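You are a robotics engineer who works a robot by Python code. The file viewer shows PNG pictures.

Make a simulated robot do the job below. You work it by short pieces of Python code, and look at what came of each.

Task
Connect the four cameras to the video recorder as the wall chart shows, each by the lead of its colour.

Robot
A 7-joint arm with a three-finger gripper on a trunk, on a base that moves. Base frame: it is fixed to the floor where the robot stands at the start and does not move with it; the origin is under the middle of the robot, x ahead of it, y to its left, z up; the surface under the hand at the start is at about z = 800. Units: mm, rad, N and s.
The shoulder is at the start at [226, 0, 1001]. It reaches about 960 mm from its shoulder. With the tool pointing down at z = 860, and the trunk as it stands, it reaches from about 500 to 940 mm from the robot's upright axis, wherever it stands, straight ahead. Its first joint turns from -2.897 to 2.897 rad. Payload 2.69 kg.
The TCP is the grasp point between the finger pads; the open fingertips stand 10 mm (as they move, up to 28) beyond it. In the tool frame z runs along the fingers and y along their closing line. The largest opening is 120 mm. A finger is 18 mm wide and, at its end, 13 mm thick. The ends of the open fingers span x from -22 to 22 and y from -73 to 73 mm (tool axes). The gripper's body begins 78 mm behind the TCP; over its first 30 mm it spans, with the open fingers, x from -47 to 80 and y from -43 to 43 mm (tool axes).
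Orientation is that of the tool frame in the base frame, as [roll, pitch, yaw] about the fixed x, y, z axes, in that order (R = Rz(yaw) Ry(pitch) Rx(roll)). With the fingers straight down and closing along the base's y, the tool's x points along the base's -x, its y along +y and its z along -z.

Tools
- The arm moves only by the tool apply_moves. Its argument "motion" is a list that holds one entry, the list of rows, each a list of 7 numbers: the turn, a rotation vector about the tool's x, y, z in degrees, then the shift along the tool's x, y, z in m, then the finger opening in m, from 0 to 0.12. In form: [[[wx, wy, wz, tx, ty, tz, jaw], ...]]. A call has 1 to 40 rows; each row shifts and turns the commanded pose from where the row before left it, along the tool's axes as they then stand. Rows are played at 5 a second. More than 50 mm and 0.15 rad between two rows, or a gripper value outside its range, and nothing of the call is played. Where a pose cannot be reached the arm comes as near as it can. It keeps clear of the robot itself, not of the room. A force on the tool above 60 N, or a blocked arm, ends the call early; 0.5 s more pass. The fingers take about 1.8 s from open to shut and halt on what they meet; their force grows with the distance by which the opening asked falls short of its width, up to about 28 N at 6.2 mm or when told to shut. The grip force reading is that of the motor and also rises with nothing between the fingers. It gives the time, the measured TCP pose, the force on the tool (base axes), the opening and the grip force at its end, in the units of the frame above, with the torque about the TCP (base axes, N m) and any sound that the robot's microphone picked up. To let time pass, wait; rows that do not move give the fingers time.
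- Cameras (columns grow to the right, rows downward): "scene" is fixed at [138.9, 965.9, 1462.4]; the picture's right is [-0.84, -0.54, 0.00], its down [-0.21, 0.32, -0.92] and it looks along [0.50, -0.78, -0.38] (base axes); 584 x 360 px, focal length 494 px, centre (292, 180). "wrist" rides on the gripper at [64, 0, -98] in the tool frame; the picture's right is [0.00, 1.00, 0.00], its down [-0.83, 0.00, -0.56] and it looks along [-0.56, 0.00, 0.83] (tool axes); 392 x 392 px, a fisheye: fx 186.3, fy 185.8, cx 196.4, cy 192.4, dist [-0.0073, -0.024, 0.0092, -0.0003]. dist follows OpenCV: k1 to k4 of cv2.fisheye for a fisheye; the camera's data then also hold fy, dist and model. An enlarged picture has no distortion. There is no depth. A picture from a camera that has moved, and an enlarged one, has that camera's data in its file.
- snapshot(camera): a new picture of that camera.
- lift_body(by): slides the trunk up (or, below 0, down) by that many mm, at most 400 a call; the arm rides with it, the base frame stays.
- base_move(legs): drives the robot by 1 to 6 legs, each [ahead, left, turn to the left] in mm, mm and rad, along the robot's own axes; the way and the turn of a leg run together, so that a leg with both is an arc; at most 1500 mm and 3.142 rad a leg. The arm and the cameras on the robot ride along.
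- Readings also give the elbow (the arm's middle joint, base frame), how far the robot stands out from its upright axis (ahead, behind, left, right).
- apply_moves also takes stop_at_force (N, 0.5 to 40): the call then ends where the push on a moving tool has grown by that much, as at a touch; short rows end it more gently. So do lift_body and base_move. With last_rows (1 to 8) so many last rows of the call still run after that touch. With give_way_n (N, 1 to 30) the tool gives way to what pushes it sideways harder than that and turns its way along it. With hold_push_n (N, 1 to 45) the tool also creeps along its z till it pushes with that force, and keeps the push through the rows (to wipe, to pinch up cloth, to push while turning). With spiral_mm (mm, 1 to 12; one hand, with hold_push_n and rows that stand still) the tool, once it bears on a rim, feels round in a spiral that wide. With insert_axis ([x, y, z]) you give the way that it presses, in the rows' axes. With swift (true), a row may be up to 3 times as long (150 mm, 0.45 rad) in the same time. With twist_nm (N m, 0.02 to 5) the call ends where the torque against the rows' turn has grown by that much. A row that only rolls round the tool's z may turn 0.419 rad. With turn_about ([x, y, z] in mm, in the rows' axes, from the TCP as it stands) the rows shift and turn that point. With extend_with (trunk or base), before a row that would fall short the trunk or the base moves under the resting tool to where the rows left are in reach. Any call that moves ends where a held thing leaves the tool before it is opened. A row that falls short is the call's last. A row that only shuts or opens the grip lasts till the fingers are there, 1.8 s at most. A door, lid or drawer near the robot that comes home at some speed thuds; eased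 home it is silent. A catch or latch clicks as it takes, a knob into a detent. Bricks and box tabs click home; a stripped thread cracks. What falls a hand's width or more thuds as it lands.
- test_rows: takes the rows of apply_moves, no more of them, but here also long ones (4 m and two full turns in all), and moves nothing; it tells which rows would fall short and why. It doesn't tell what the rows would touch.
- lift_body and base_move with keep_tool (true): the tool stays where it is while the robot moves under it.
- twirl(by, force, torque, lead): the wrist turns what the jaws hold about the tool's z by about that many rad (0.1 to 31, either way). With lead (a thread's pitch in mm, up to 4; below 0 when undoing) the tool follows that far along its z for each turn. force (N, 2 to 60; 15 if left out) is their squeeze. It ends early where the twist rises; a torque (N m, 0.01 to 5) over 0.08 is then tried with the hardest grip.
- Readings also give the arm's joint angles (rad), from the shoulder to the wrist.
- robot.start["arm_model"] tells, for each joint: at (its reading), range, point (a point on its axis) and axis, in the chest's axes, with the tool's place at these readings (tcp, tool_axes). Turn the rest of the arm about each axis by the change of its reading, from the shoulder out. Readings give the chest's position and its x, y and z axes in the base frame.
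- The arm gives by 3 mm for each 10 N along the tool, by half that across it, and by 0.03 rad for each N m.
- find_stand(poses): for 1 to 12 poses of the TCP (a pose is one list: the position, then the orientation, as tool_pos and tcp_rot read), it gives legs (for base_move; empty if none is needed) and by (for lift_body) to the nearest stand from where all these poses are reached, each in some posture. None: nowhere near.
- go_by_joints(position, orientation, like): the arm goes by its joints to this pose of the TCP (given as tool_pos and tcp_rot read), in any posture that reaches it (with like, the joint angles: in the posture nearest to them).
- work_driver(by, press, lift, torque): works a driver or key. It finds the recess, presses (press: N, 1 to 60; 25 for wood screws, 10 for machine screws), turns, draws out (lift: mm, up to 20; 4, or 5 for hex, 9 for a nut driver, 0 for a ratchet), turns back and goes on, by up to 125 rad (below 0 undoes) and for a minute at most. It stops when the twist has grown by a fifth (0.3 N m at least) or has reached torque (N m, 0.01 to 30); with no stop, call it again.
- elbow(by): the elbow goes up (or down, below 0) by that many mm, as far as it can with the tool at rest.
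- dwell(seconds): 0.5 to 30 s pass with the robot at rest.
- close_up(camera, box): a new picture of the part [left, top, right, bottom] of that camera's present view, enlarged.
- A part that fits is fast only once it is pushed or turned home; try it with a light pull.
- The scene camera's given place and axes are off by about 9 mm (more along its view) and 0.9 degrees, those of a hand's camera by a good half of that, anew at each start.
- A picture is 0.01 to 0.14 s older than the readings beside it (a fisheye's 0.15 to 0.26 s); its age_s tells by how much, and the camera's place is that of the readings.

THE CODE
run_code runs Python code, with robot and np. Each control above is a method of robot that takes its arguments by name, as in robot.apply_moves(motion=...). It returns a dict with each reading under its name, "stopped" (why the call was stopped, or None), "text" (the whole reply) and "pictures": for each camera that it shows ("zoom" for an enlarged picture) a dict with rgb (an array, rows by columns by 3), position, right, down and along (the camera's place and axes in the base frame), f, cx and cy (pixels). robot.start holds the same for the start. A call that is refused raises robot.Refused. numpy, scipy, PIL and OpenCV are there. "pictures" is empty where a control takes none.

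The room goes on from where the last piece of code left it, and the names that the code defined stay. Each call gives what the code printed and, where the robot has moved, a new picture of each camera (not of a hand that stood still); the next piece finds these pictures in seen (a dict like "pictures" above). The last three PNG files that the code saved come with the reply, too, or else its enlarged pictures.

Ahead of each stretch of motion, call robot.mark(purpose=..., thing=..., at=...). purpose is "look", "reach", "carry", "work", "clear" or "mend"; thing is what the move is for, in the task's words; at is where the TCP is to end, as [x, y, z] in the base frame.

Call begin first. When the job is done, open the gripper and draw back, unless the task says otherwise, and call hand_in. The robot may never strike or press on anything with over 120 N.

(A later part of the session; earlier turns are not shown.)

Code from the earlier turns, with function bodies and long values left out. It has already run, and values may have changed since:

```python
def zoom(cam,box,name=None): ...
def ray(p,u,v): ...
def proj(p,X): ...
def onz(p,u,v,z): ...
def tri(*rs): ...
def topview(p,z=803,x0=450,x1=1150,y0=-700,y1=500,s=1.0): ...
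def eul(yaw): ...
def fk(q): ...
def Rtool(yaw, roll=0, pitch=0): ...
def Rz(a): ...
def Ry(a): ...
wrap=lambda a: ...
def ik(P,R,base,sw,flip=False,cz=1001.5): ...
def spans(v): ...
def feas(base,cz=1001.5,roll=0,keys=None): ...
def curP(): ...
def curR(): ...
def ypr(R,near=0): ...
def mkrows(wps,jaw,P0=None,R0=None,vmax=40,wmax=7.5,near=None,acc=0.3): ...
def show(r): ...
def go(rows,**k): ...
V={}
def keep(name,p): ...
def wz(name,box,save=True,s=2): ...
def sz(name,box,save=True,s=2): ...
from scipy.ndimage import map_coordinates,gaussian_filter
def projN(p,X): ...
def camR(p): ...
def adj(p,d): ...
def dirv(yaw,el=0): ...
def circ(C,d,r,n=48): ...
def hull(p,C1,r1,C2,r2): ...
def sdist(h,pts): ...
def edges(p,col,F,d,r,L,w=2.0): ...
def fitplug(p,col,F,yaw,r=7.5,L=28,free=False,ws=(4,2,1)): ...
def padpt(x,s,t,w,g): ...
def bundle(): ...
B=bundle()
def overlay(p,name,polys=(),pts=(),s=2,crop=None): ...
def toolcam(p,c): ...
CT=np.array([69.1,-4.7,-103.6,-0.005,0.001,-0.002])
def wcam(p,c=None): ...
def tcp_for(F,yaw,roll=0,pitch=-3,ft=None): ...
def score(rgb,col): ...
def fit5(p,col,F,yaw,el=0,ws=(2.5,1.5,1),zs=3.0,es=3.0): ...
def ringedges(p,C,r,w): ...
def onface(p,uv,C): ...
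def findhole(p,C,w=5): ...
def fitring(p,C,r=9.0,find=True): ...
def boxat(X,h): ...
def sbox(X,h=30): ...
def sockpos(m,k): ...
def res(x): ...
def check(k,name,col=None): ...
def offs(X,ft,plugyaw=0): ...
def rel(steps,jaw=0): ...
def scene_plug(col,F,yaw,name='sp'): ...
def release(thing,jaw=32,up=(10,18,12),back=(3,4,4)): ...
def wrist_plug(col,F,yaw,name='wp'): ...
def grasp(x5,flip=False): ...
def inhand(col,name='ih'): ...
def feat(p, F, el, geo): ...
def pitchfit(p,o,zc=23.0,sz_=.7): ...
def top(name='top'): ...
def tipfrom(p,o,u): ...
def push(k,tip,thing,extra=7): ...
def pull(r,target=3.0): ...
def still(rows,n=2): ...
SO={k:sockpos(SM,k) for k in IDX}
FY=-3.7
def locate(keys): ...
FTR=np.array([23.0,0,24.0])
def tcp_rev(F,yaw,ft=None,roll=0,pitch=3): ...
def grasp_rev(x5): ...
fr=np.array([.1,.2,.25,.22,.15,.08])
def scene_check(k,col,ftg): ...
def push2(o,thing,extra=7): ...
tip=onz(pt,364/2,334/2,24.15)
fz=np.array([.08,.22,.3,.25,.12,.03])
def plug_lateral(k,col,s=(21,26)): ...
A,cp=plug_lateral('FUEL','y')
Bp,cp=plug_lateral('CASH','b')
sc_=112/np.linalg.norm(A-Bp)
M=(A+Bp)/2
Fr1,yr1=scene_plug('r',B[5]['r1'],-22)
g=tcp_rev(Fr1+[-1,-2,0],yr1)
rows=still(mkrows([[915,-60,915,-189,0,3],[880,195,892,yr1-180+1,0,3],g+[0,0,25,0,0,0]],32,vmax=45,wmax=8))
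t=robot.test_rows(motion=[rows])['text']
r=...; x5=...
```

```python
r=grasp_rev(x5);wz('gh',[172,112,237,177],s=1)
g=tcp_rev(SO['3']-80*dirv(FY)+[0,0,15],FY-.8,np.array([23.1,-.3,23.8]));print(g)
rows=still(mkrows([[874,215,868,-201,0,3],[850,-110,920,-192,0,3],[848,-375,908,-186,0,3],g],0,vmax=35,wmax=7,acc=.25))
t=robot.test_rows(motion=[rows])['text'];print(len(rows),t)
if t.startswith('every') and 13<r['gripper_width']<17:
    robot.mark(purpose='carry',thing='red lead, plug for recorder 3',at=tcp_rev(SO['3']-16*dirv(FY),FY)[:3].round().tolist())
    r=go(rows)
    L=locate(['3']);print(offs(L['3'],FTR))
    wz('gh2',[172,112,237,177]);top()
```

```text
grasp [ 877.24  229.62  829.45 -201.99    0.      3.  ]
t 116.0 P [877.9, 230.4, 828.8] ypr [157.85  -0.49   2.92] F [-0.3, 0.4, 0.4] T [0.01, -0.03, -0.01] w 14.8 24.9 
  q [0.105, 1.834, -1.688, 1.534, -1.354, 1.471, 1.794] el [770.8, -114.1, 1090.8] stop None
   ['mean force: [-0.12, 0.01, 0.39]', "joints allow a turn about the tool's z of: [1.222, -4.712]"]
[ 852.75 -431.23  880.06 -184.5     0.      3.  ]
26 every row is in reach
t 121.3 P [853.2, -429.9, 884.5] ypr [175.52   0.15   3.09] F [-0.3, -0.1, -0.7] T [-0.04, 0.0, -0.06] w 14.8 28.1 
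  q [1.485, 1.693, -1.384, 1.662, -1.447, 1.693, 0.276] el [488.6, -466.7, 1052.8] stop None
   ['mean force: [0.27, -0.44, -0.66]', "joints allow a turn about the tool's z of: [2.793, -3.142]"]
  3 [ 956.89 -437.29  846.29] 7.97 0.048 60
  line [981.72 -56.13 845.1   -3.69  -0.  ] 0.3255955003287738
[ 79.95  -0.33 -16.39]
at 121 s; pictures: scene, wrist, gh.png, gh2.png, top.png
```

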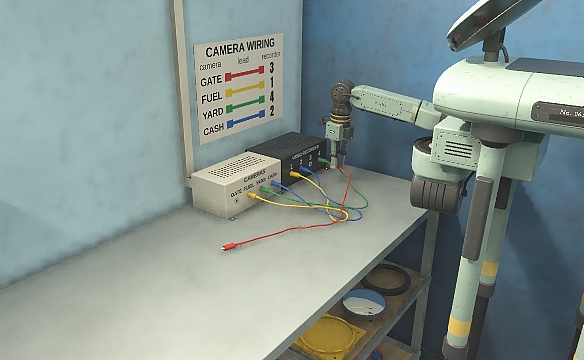

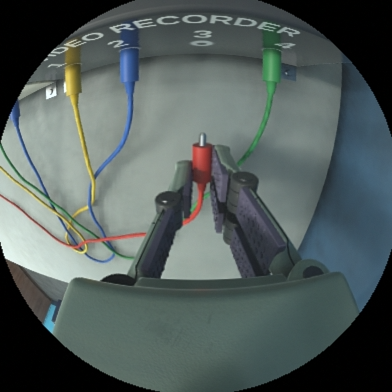

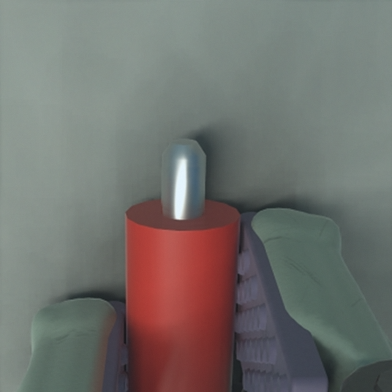

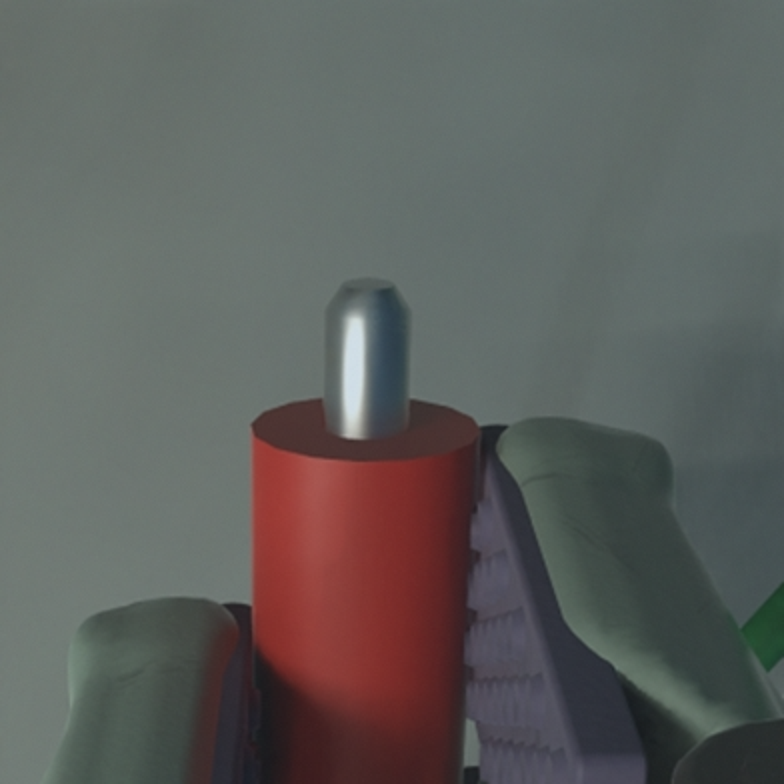

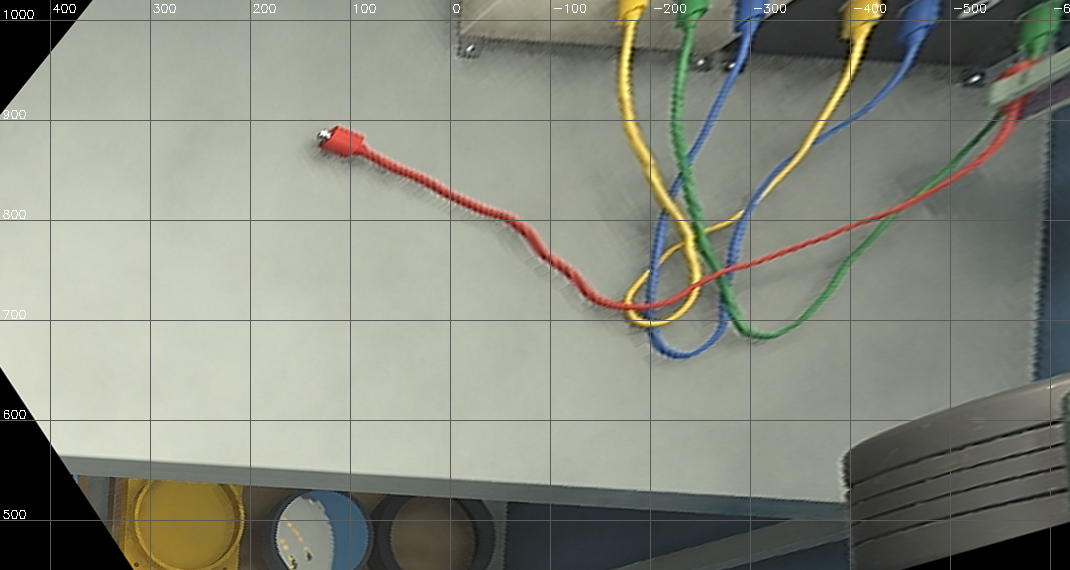

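```python
pt=toolcam(V['gh2'],CT);ftg=onz(pt,365.5/2,429/2,23.8);tip=onz(pt,368.5/2,316/2,24.15);print(ftg,tip)
def between(a,ca,b,cb,s=(22,26)):
    A,cp=plug_lateral(a,ca,s);Bp,cp=plug_lateral(b,cb,s)
    sc_=112/np.linalg.norm(A-Bp);M=(A+Bp)/2;o=offs(cp+(M-cp)*sc_,tip);print('between',sc_,o);return o
between('2','b','4','g',(12,22))
o=offs(L['3'],tip);print(o)
d=o-[9,0,0]
r=go(still(rel([[d[0]*f,d[1]*h,d[2]*h] for f,h in zip(fr,fz)])))
ps,Cs=scene_check('3','r',ftg);between('2','b','4','g')
```

```text
[23.69 -0.02 23.8 ] [30.89  0.02 24.15]
2 [[ 1.5   1.53  1.55  1.58  1.6   1.65]
 [15.8  15.85 15.8  15.85 15.8  15.8 ]]
4 [[ 0.48  0.53  0.6   0.58  0.65  0.68]
 [16.15 16.15 16.   16.05 16.1  16.05]]
between 0.9913697720734675 [ 71.46   0.23 -18.27]
[ 72.06  -0.2  -16.67]
t 123.0 P [914.7, -434.9, 867.6] ypr [175.57   0.26   2.98] F [0.2, 0.0, -0.7] T [0.0, -0.01, -0.04] w 14.8 27.6 
  q [1.312, 1.684, -1.44, 1.443, -1.489, 1.663, 0.22] el [549.8, -450.8, 1046.5] stop None
   ['mean force: [0.73, -0.13, -0.45]', "joints allow a turn about the tool's z of: [2.793, -3.142]"]
scene ring [ 957.16 -433.13  846.07] 8.005674530121029 0.05676534243038045 60
2 [[ 1.    1.03  1.03  1.05  1.08  1.08]
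 [16.1  16.05 16.05 16.   16.05 16.05]]
4 [[-0.42 -0.4  -0.35 -0.35 -0.37 -0.35]
 [16.55 16.5  16.5  16.4  16.55 16.5 ]]
between 0.9876543209876542 [10.42  0.54 -0.96]
at 123 s; pictures: scene, wrist, sc.png
```

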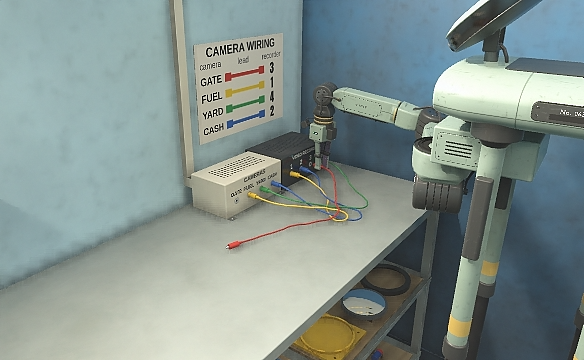

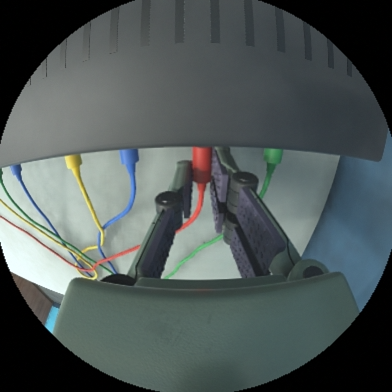

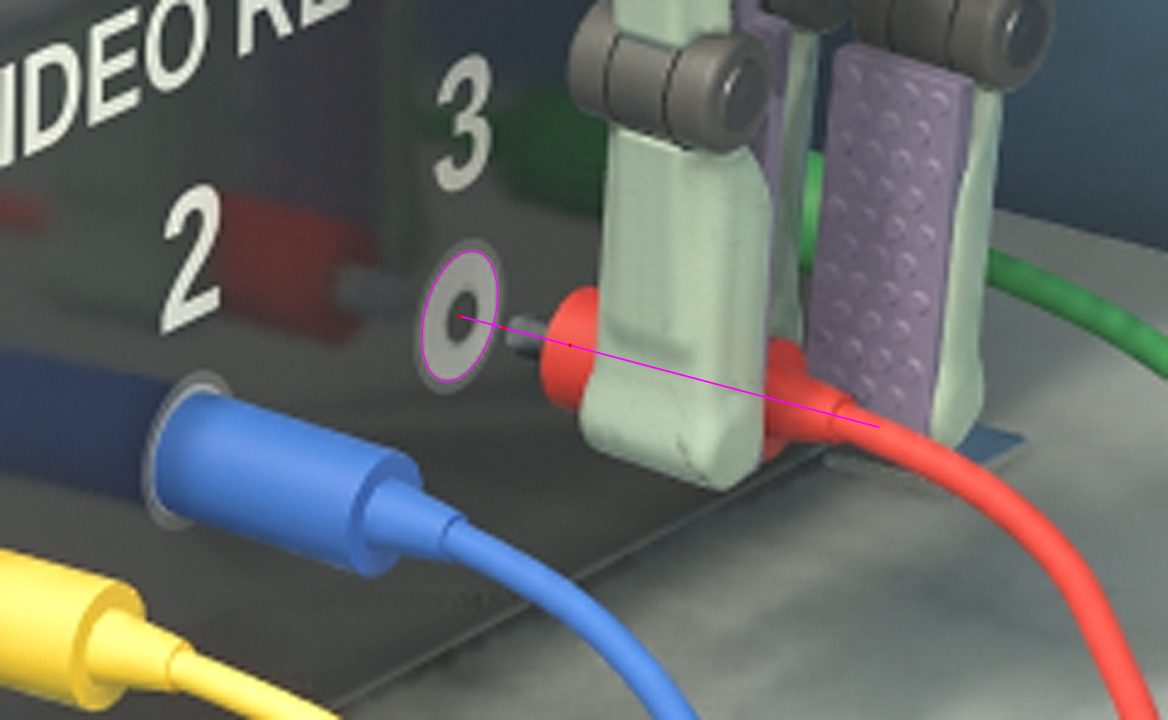

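```python
def pull(r,target=3.0):
    f=np.array(r['wrist_force'])@dirv(FY)
    d=(target-f)/(3.1 if r['stopped'] else 2.75)
    return go(rel([[-d/3,0,0]]*3+[[0,0,0]]*2))
r=push2([9.5,.5,.4],'red lead, plug into recorder 3')
if 'snap' in r['text']:r=pull(r,3.0)
sz('sc',sbox(SO['3']-15*dirv(FY),20));top()
```

```text
t 124.7 P [933.1, -435.8, 867.9] ypr [175.88  -0.03   2.01] F [-16.5, 3.6, -0.9] T [0.09, 0.3, 0.12] w 14.8 27.8 
  q [1.246, 1.689, -1.452, 1.346, -1.487, 1.679, 0.185] el [570.5, -442.6, 1051.7] stop None
   ["joints allow a turn about the tool's z of: [2.793, -3.142]", 'heard: snap']
t 125.9 P [933.3, -434.1, 867.2] ypr [175.58   0.21   3.15] F [1.1, -1.7, -0.9] T [-0.01, -0.02, -0.04] w 14.8 27.6 
  q [1.265, 1.688, -1.449, 1.377, -1.494, 1.66, 0.202] el [563.8, -443.7, 1044.4] stop None
   ['mean force: [0.88, -1.48, -0.47]', "joints allow a turn about the tool's z of: [2.793, -3.142]"]
at 126 s; pictures: scene, wrist, sc.png, top.png
```

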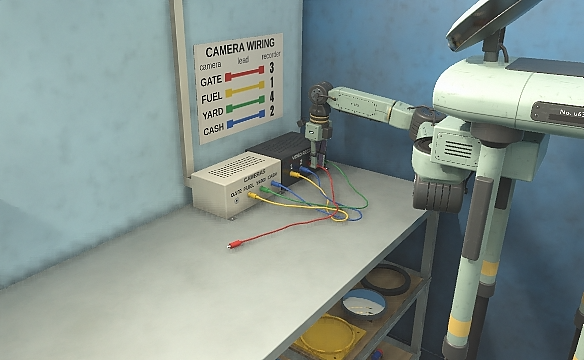

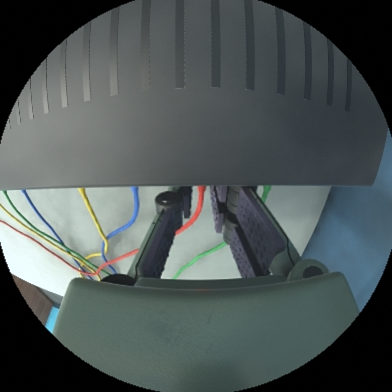

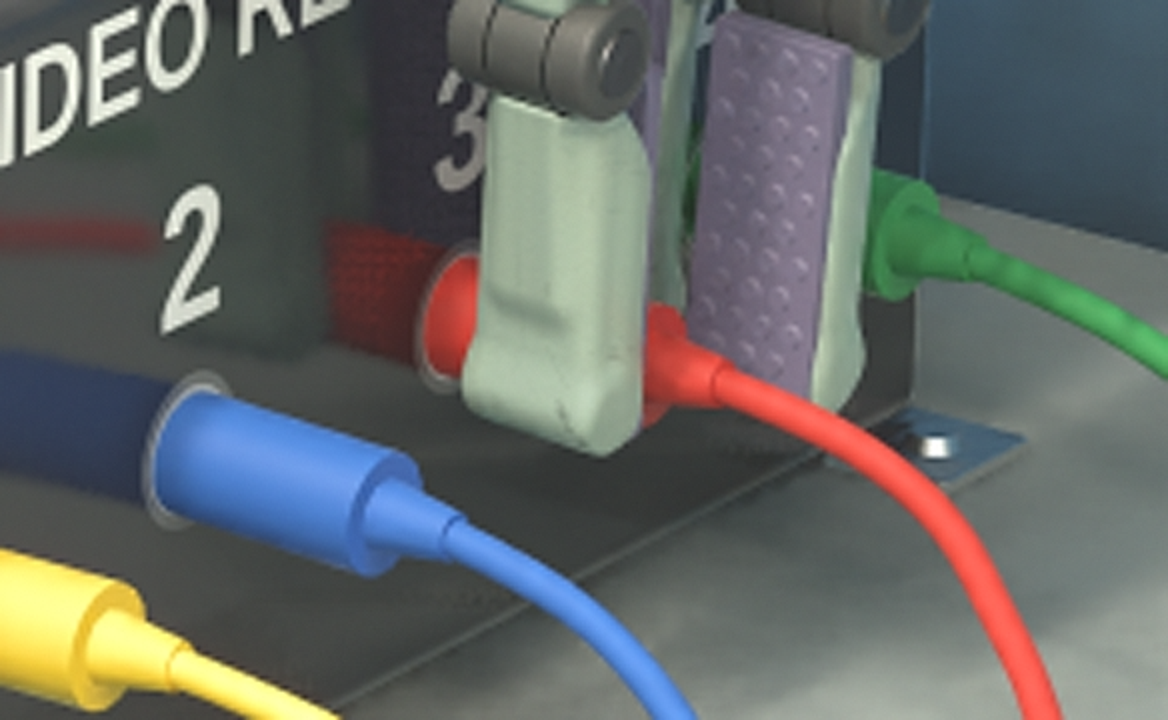

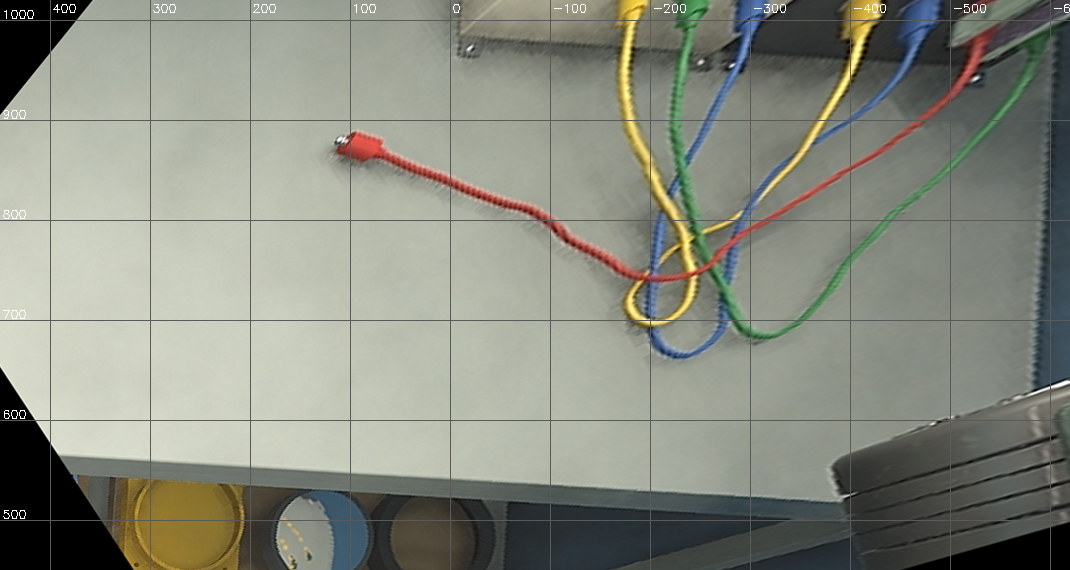

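```python
r=go(rel([[-1.0,0,0],[0,0,0],[0,0,0]]))
Fr2,yr2=scene_plug('r',[873,109],70)
if r['mean force'][0]>2:
    release('red lead, plug in recorder 3')
    g=tcp_rev(Fr2+[-1,-2,0],yr2)
    rows=still(mkrows([[900,-330,918,-170,0,3],[866,40,895,yr2-180-7,0,3],g+[0,0,25,0,0,0]],32,vmax=45,wmax=8))
    t=robot.test_rows(motion=[rows])['text'];print(len(rows),t)
    if t.startswith('every'):
        robot.mark(purpose='reach',thing='red lead, plug for GATE',at=g[:3].round().tolist())
        r=go(rows)
        Fw,yww,x5=wrist_plug('r',Fr2,yr2)
        sz('d2s',sbox(SO['3']-20*dirv(FY),25),s=1)
```

```text
t 126.6 P [933.2, -434.1, 867.1] ypr [175.63   0.26   3.44] F [4.1, -1.8, 0.2] T [-0.03, -0.08, -0.03] w 14.8 28.2 
  q [1.267, 1.688, -1.447, 1.379, -1.494, 1.658, 0.202] el [561.0, -443.6, 1051.1] stop None
   ['mean force: [3.63, -1.73, -1.02]', "joints allow a turn about the tool's z of: [2.793, -3.142]"]
scene plug [873.07 110.37  72.54] 0.4
t 128.7 P [920.8, -434.8, 907.3] ypr [175.63   0.26   3.44] F [-0.3, 0.7, 0.3] T [0.02, 0.01, -0.01] w 31.5 0.0 
  q [1.292, 1.74, -1.401, 1.393, -1.447, 1.709, 0.206] el [553.9, -445.2, 1069.2] stop None
   ["joints allow a turn about the tool's z of: [2.793, -3.142]"]
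17 every row is in reach
t 132.3 P [863.8, 85.4, 856.1] ypr [-107.74   -0.26    2.98] F [0.1, 0.1, -0.8] T [0.01, 0.03, -0.01] w 31.5 0.0 
  q [0.541, 1.716, -1.45, 1.859, -1.396, 1.592, 0.073] el [743.1, -266.2, 1057.5] stop None
   ['mean force: [-0.17, 0.31, -0.14]', "joints allow a turn about the tool's z of: [2.967, -2.967]"]
wrist plug [871.91 108.95  72.36] 0.27 free [871.94 109.13 808.02  72.38   0.18] 0.15 tool [22.55  0.74 49.31]
at 132 s; pictures: scene, wrist, sp.png, wp.png, d2s.png
```

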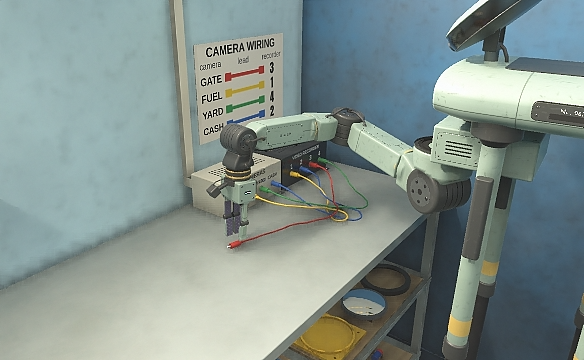

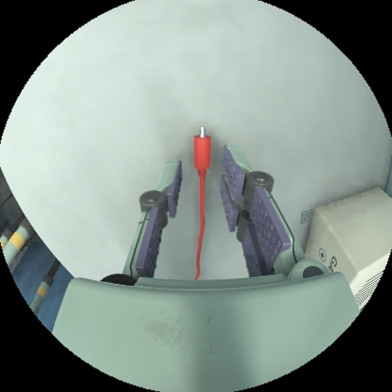

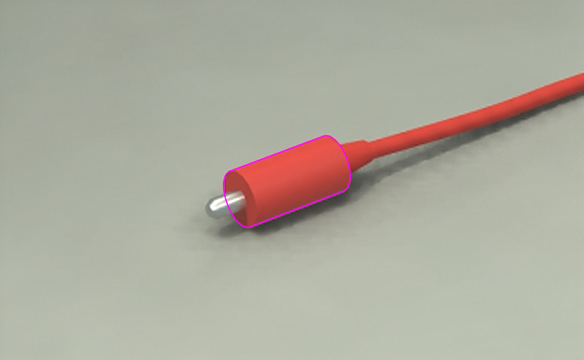

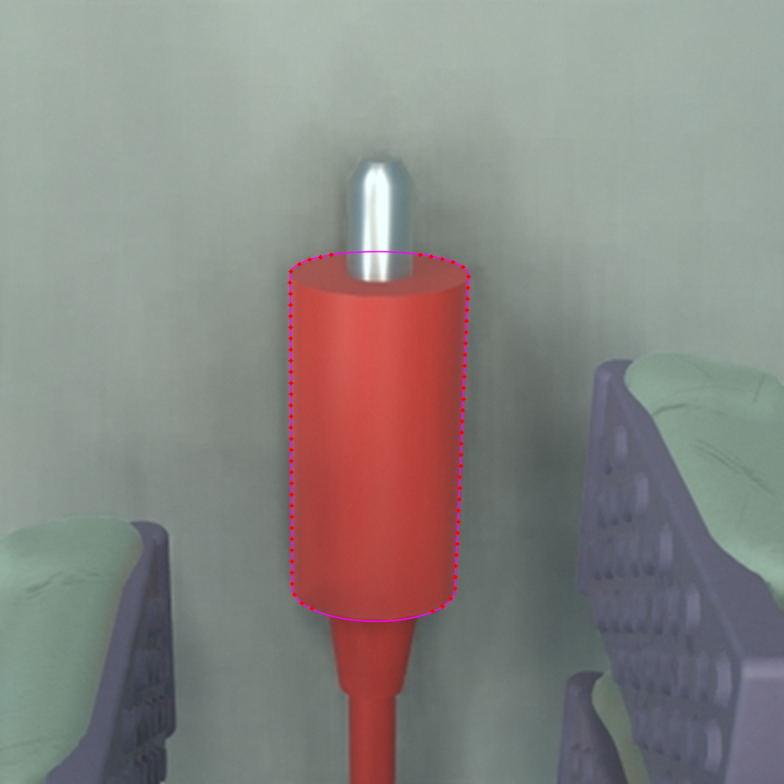

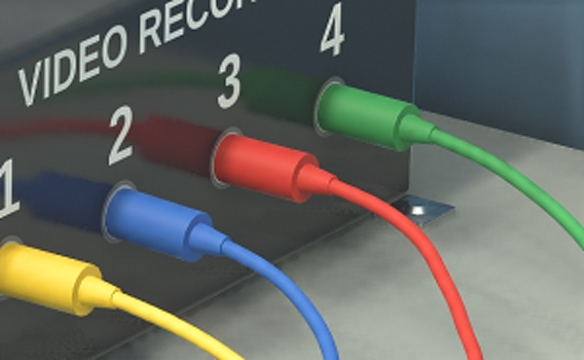

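```python
r=grasp_rev(x5);wz('gh',[172,112,237,177],s=1)
g=tcp_rev(SO['GATE']-82*dirv(FY)+[0,0,5],FY-.8,np.array([23.1,-.3,23.8]));print(g)
rows=still(mkrows([[863,76,860,-113,0,3],[868,-15,875,-168,0,3],g],0,vmax=35,wmax=7,acc=.25))
t=robot.test_rows(motion=[rows])['text'];print(len(rows),t)
if t.startswith('every') and 13<r['gripper_width']<17:
    robot.mark(purpose='carry',thing='red lead, plug for GATE',at=tcp_rev(SO['GATE']-16*dirv(FY),FY)[:3].round().tolist())
    r=go(rows)
    L=locate(['GATE']);print(offs(L['GATE'],FTR))
    wz('gh2',[172,112,237,177])
```

```text
grasp [ 864.6    86.05  830.79 -107.62    0.      3.  ]
t 134.4 P [864.9, 85.8, 829.4] ypr [-107.22   -0.32    2.81] F [0.2, 0.2, 0.2] T [-0.03, -0.01, 0.0] w 14.6 28.6 
  q [0.541, 1.686, -1.494, 1.871, -1.436, 1.56, 0.07] el [747.1, -270.2, 1044.0] stop None
   ['mean force: [0.13, 0.24, -0.24]', "joints allow a turn about the tool's z of: [2.967, -2.967]"]
[ 875.41  -49.9   870.06 -184.5     0.      3.  ]
17 every row is in reach
t 137.9 P [875.0, -49.7, 871.4] ypr [175.47   0.09   3.38] F [0.0, -0.2, -0.5] T [0.02, -0.01, 0.0] w 14.8 27.7 
  q [0.869, 1.813, -1.452, 1.97, -1.356, 1.564, 1.197] el [673.7, -355.5, 1091.9] stop None
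   ['mean force: [-0.19, -0.42, -0.22]', "joints allow a turn about the tool's z of: [1.92, -4.189]"]
  GATE [981.49 -56.89 844.28] 8.07 0.03 60
  line [981.22 -56.85 844.99  -3.7    0.  ] 0.3111356768242217
[82.08  0.11 -3.66]
at 138 s; pictures: scene, wrist, gh.png, gh2.png
```

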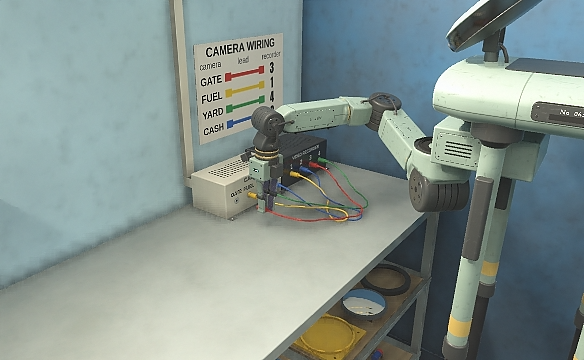

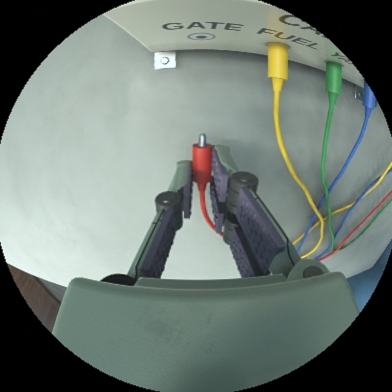

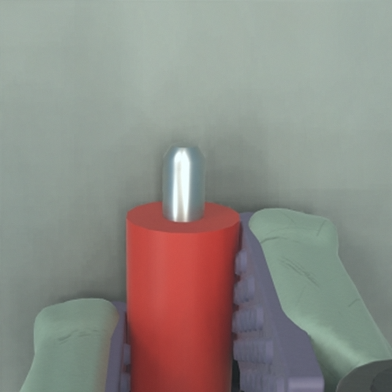

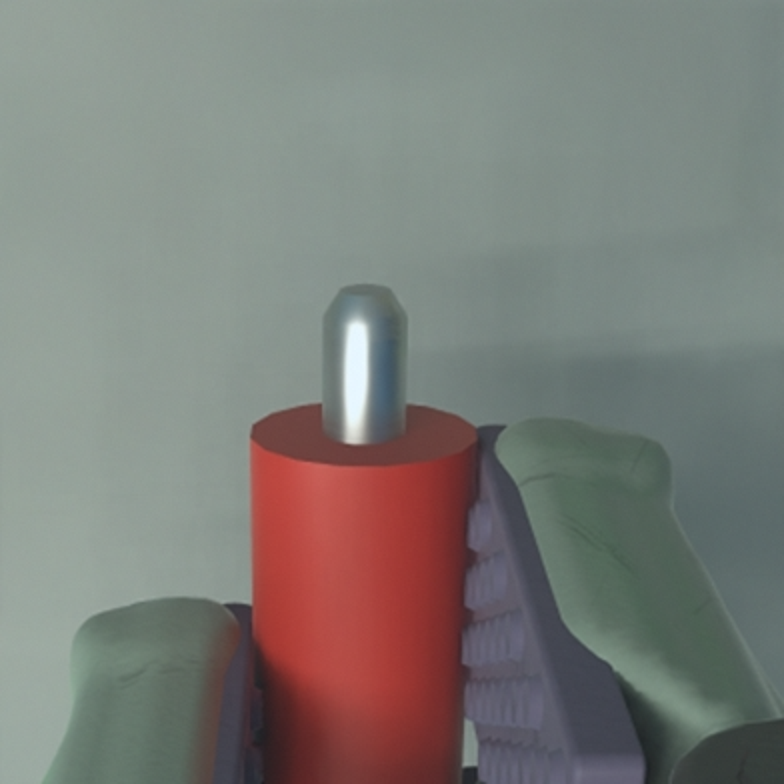

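```python
pt=toolcam(V['gh2'],CT);ftg=onz(pt,363.5/2,434/2,23.8);tip=onz(pt,365.5/2,322/2,24.15);print(ftg,tip)
def beside(s):
    A,cp=plug_lateral('FUEL','y',s);Bp,cp=plug_lateral('YARD','g',s)
    sc_=56/np.linalg.norm(A-Bp);M=2*A-Bp;print('beside',sc_,offs(cp+(M-cp)*sc_,tip))
beside((20,25))
o=offs(L['GATE'],tip);print(o)
d=o-[9,0,0]
r=go(still(rel([[d[0]*f,d[1]*h,d[2]*h] for f,h in zip(fr,fz)])))
ps,Cs=scene_check('GATE','r',ftg);beside((22,26))
```

```text
[23.36 -0.14 23.8 ] [30.52 -0.16 24.15]
FUEL [[-0.45 -0.45 -0.42 -0.45 -0.42 -0.4 ]
 [16.3  16.3  16.35 16.3  16.35 16.3 ]]
YARD [[-0.95 -0.97 -0.9  -0.92 -0.87 -0.92]
 [19.3  19.45 19.3  19.45 19.25 19.35]]
beside 0.9913697720734677 [74.47  0.21 -5.41]
[74.57  0.06 -3.95]
t 139.6 P [941.3, -54.1, 867.0] ypr [175.24   0.15   3.27] F [-0.5, 0.9, 0.1] T [-0.03, -0.03, 0.01] w 14.8 27.5 
  q [0.768, 1.798, -1.504, 1.731, -1.386, 1.573, 1.059] el [698.8, -332.6, 1082.8] stop None
   ['mean force: [0.82, -0.07, -0.67]', "joints allow a turn about the tool's z of: [2.094, -4.014]"]
scene ring [981.68 -53.96 845.43] 8.014826870735016 0.05069235430825714 60
FUEL [[ 0.2   0.2   0.2   0.2   0.23  0.25]
 [16.4  16.4  16.4  16.4  16.45 16.4 ]]
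YARD [[-0.12 -0.1  -0.05 -0.05 -0.05 -0.05]
 [19.85 19.9  19.9  19.9  19.9  19.9 ]]
beside 0.995555555555556 [ 8.55  0.85 -1.54]
at 140 s; pictures: scene, wrist, sc.png
```

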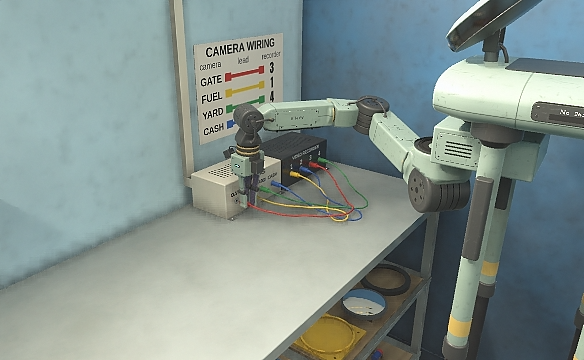

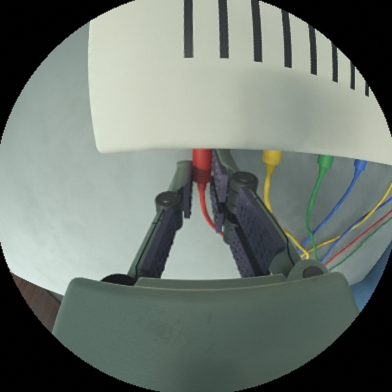

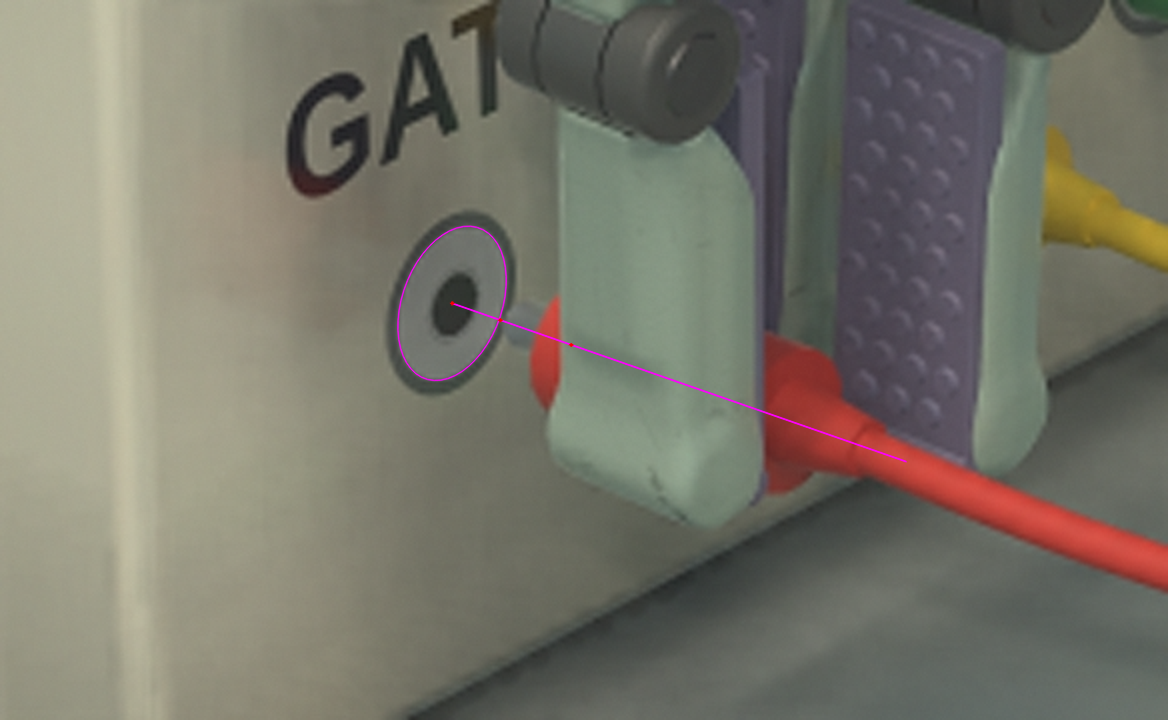

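```python
r=push2([9.3,.6,.1],'red lead, plug into GATE')
if 'snap' in r['text']:r=pull(r,3.7)
sz('sc',sbox(SO['GATE']-15*dirv(FY),20))
```

```text
t 141.3 P [958.0, -53.8, 868.1] ypr [175.36   0.09   2.35] F [-18.2, 1.2, 2.1] T [0.01, 0.35, 0.02] w 14.8 28.0 
  q [0.73, 1.792, -1.518, 1.648, -1.382, 1.585, 1.011] el [704.5, -320.1, 1081.3] stop None
   ["joints allow a turn about the tool's z of: [2.094, -4.014]", 'heard: snap']
t 142.4 P [957.6, -53.7, 867.6] ypr [175.2   -0.15   3.5 ] F [3.1, -1.0, 0.8] T [0.0, -0.07, 0.03] w 14.8 27.6 
  q [0.742, 1.794, -1.515, 1.674, -1.395, 1.569, 1.026] el [705.4, -323.6, 1082.0] stop None
   ['mean force: [2.79, -0.75, 1.23]', "joints allow a turn about the tool's z of: [2.094, -4.014]"]
at 142 s; pictures: scene, wrist, sc.png
```

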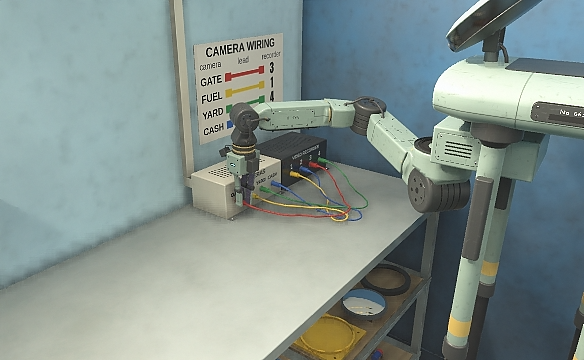

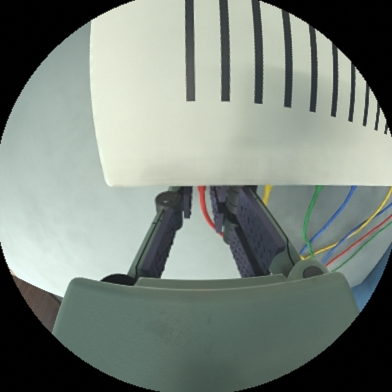

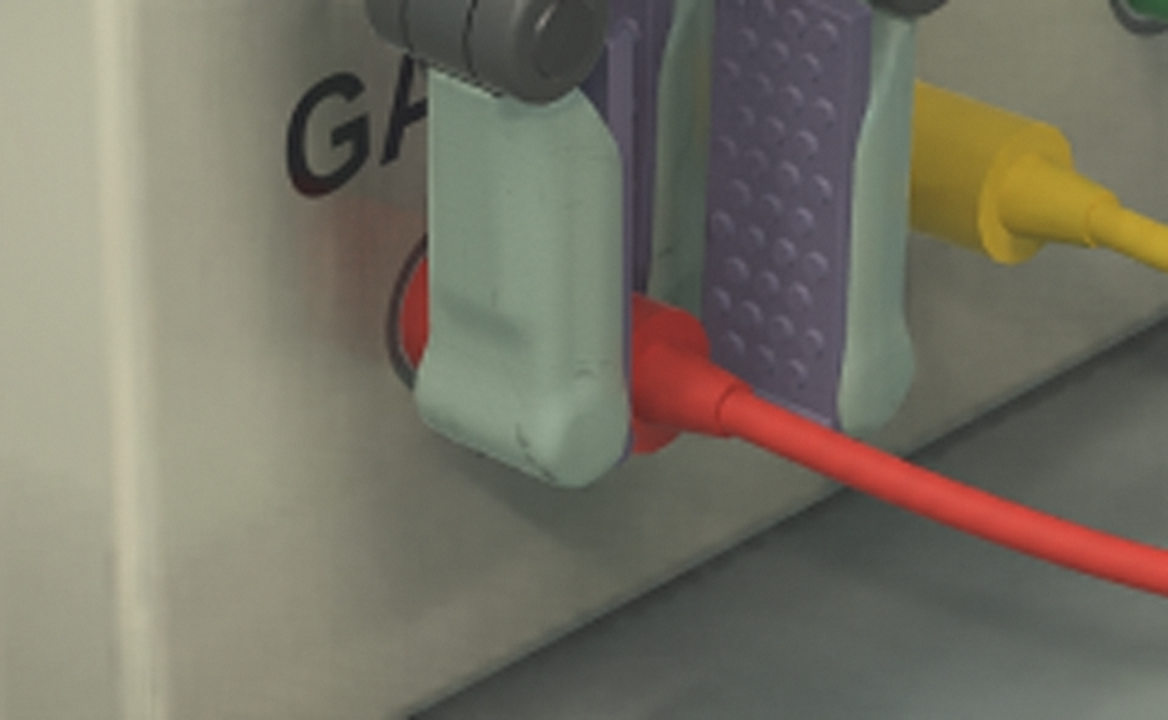

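```python
P=curP();y0=ypr(curR(),-180)
end=np.r_[830,-70,1000,y0]
rows=[[0,0,0,0,0,0,.032]]+mkrows([np.r_[P-10*dirv(FY)+[0,0,38],y0],end],lambda f:32 if f<.45 else 32+(f-.45)/.55*48,vmax=32)
t=robot.test_rows(motion=[rows])['text'];print(len(rows),t)
if t.startswith('every'):
    robot.mark(purpose='clear',thing='red lead, plug in GATE',at=end[:3].tolist())
    r=go(rows)
    sz('f1',sbox((SO['FUEL']+SO['YARD'])/2-15*dirv(FY),38));sz('f2',sbox((SO['2']+SO['3'])/2-15*dirv(FY),32));sz('f3',[180,25,400,235])
```

```text
10 every row is in reach
t 145.3 P [829.0, -70.2, 1000.4] ypr [175.25  -0.15   3.61] F [-0.3, -0.6, 0.8] T [0.02, 0.02, 0.0] w 79.9 0.0 
  q [0.986, 1.96, -1.175, 1.96, -1.11, 1.733, 1.18] el [626.7, -368.5, 1151.5] stop None
   ["joints allow a turn about the tool's z of: [1.92, -4.189]"]
at 145 s; pictures: scene, wrist, f1.png, f2.png, f3.png
```

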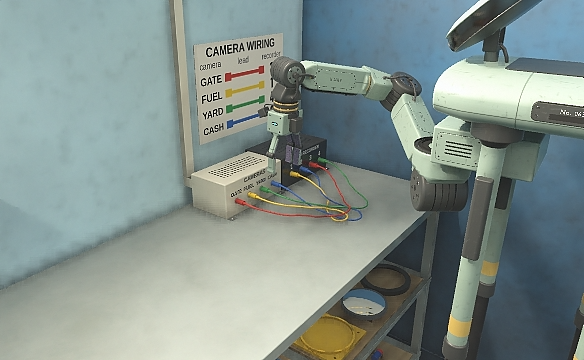

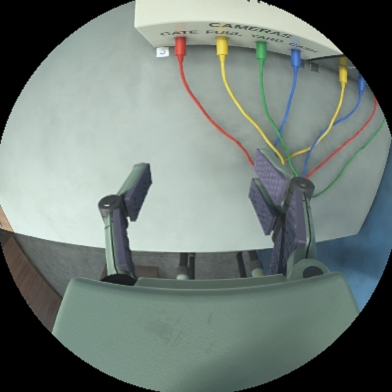

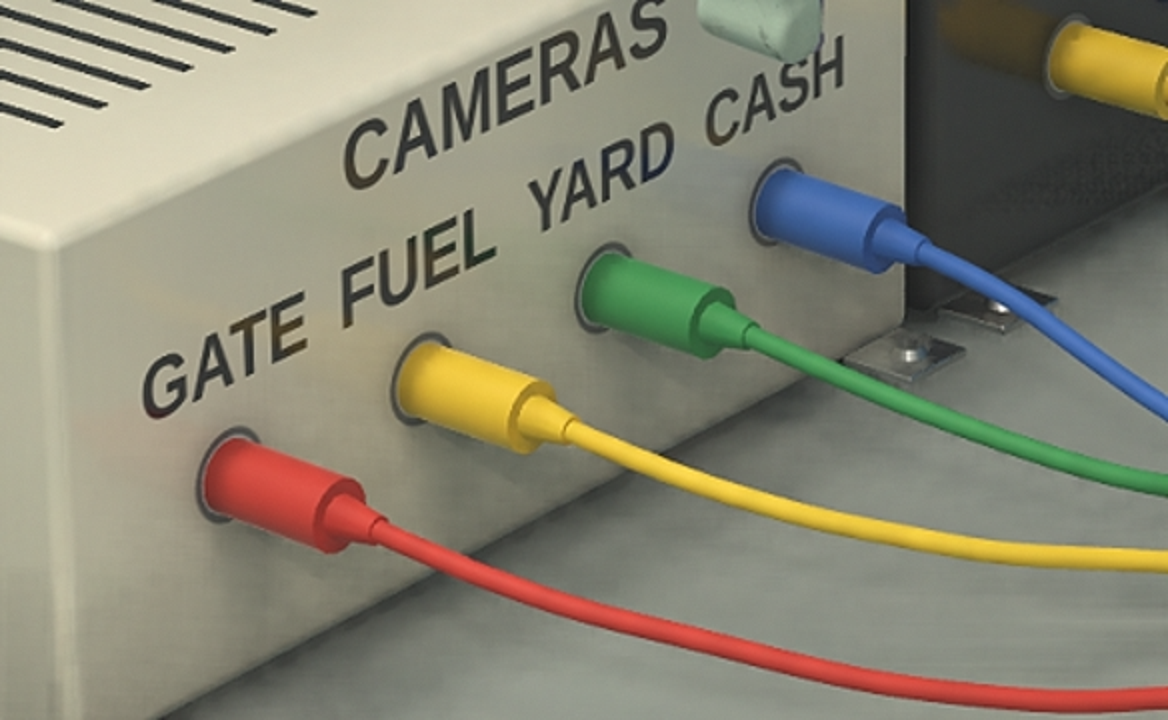

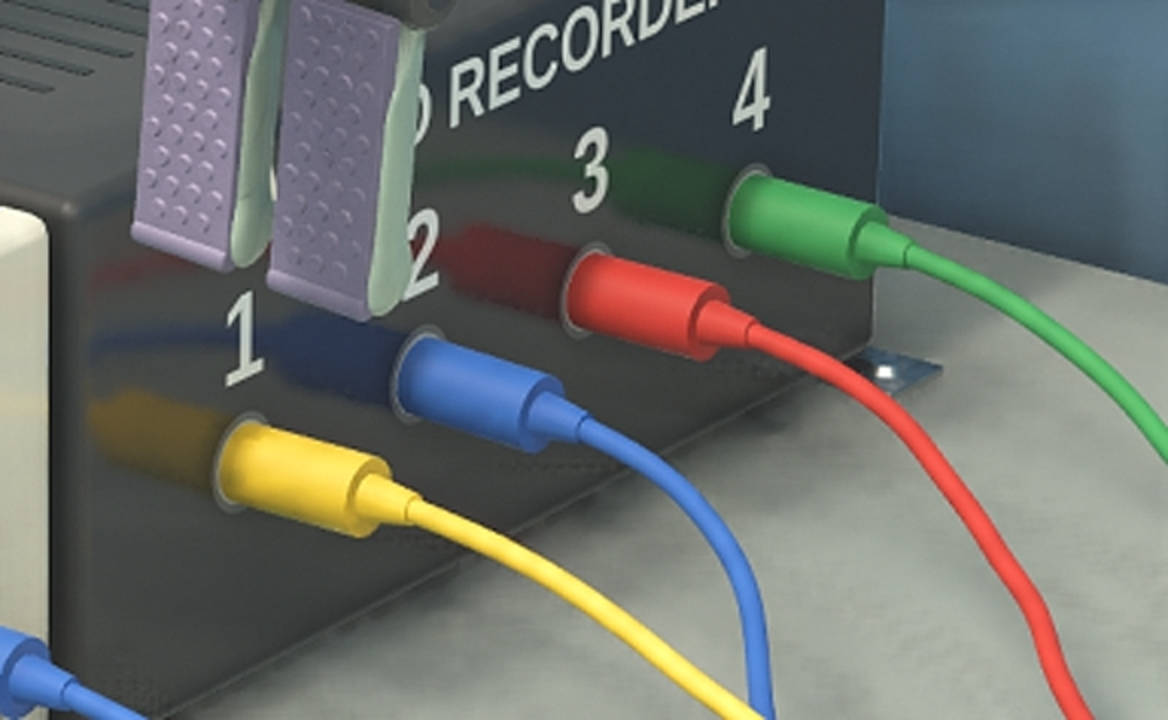

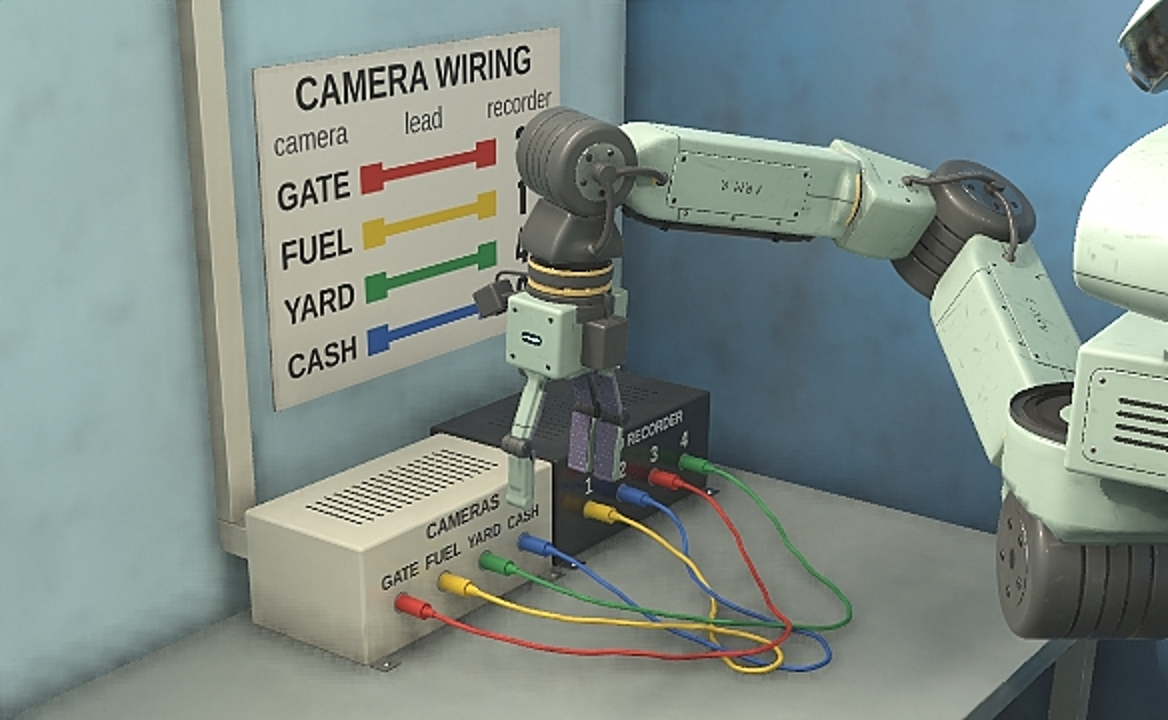

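Request:
hand_in()

```text
Handed in.
```

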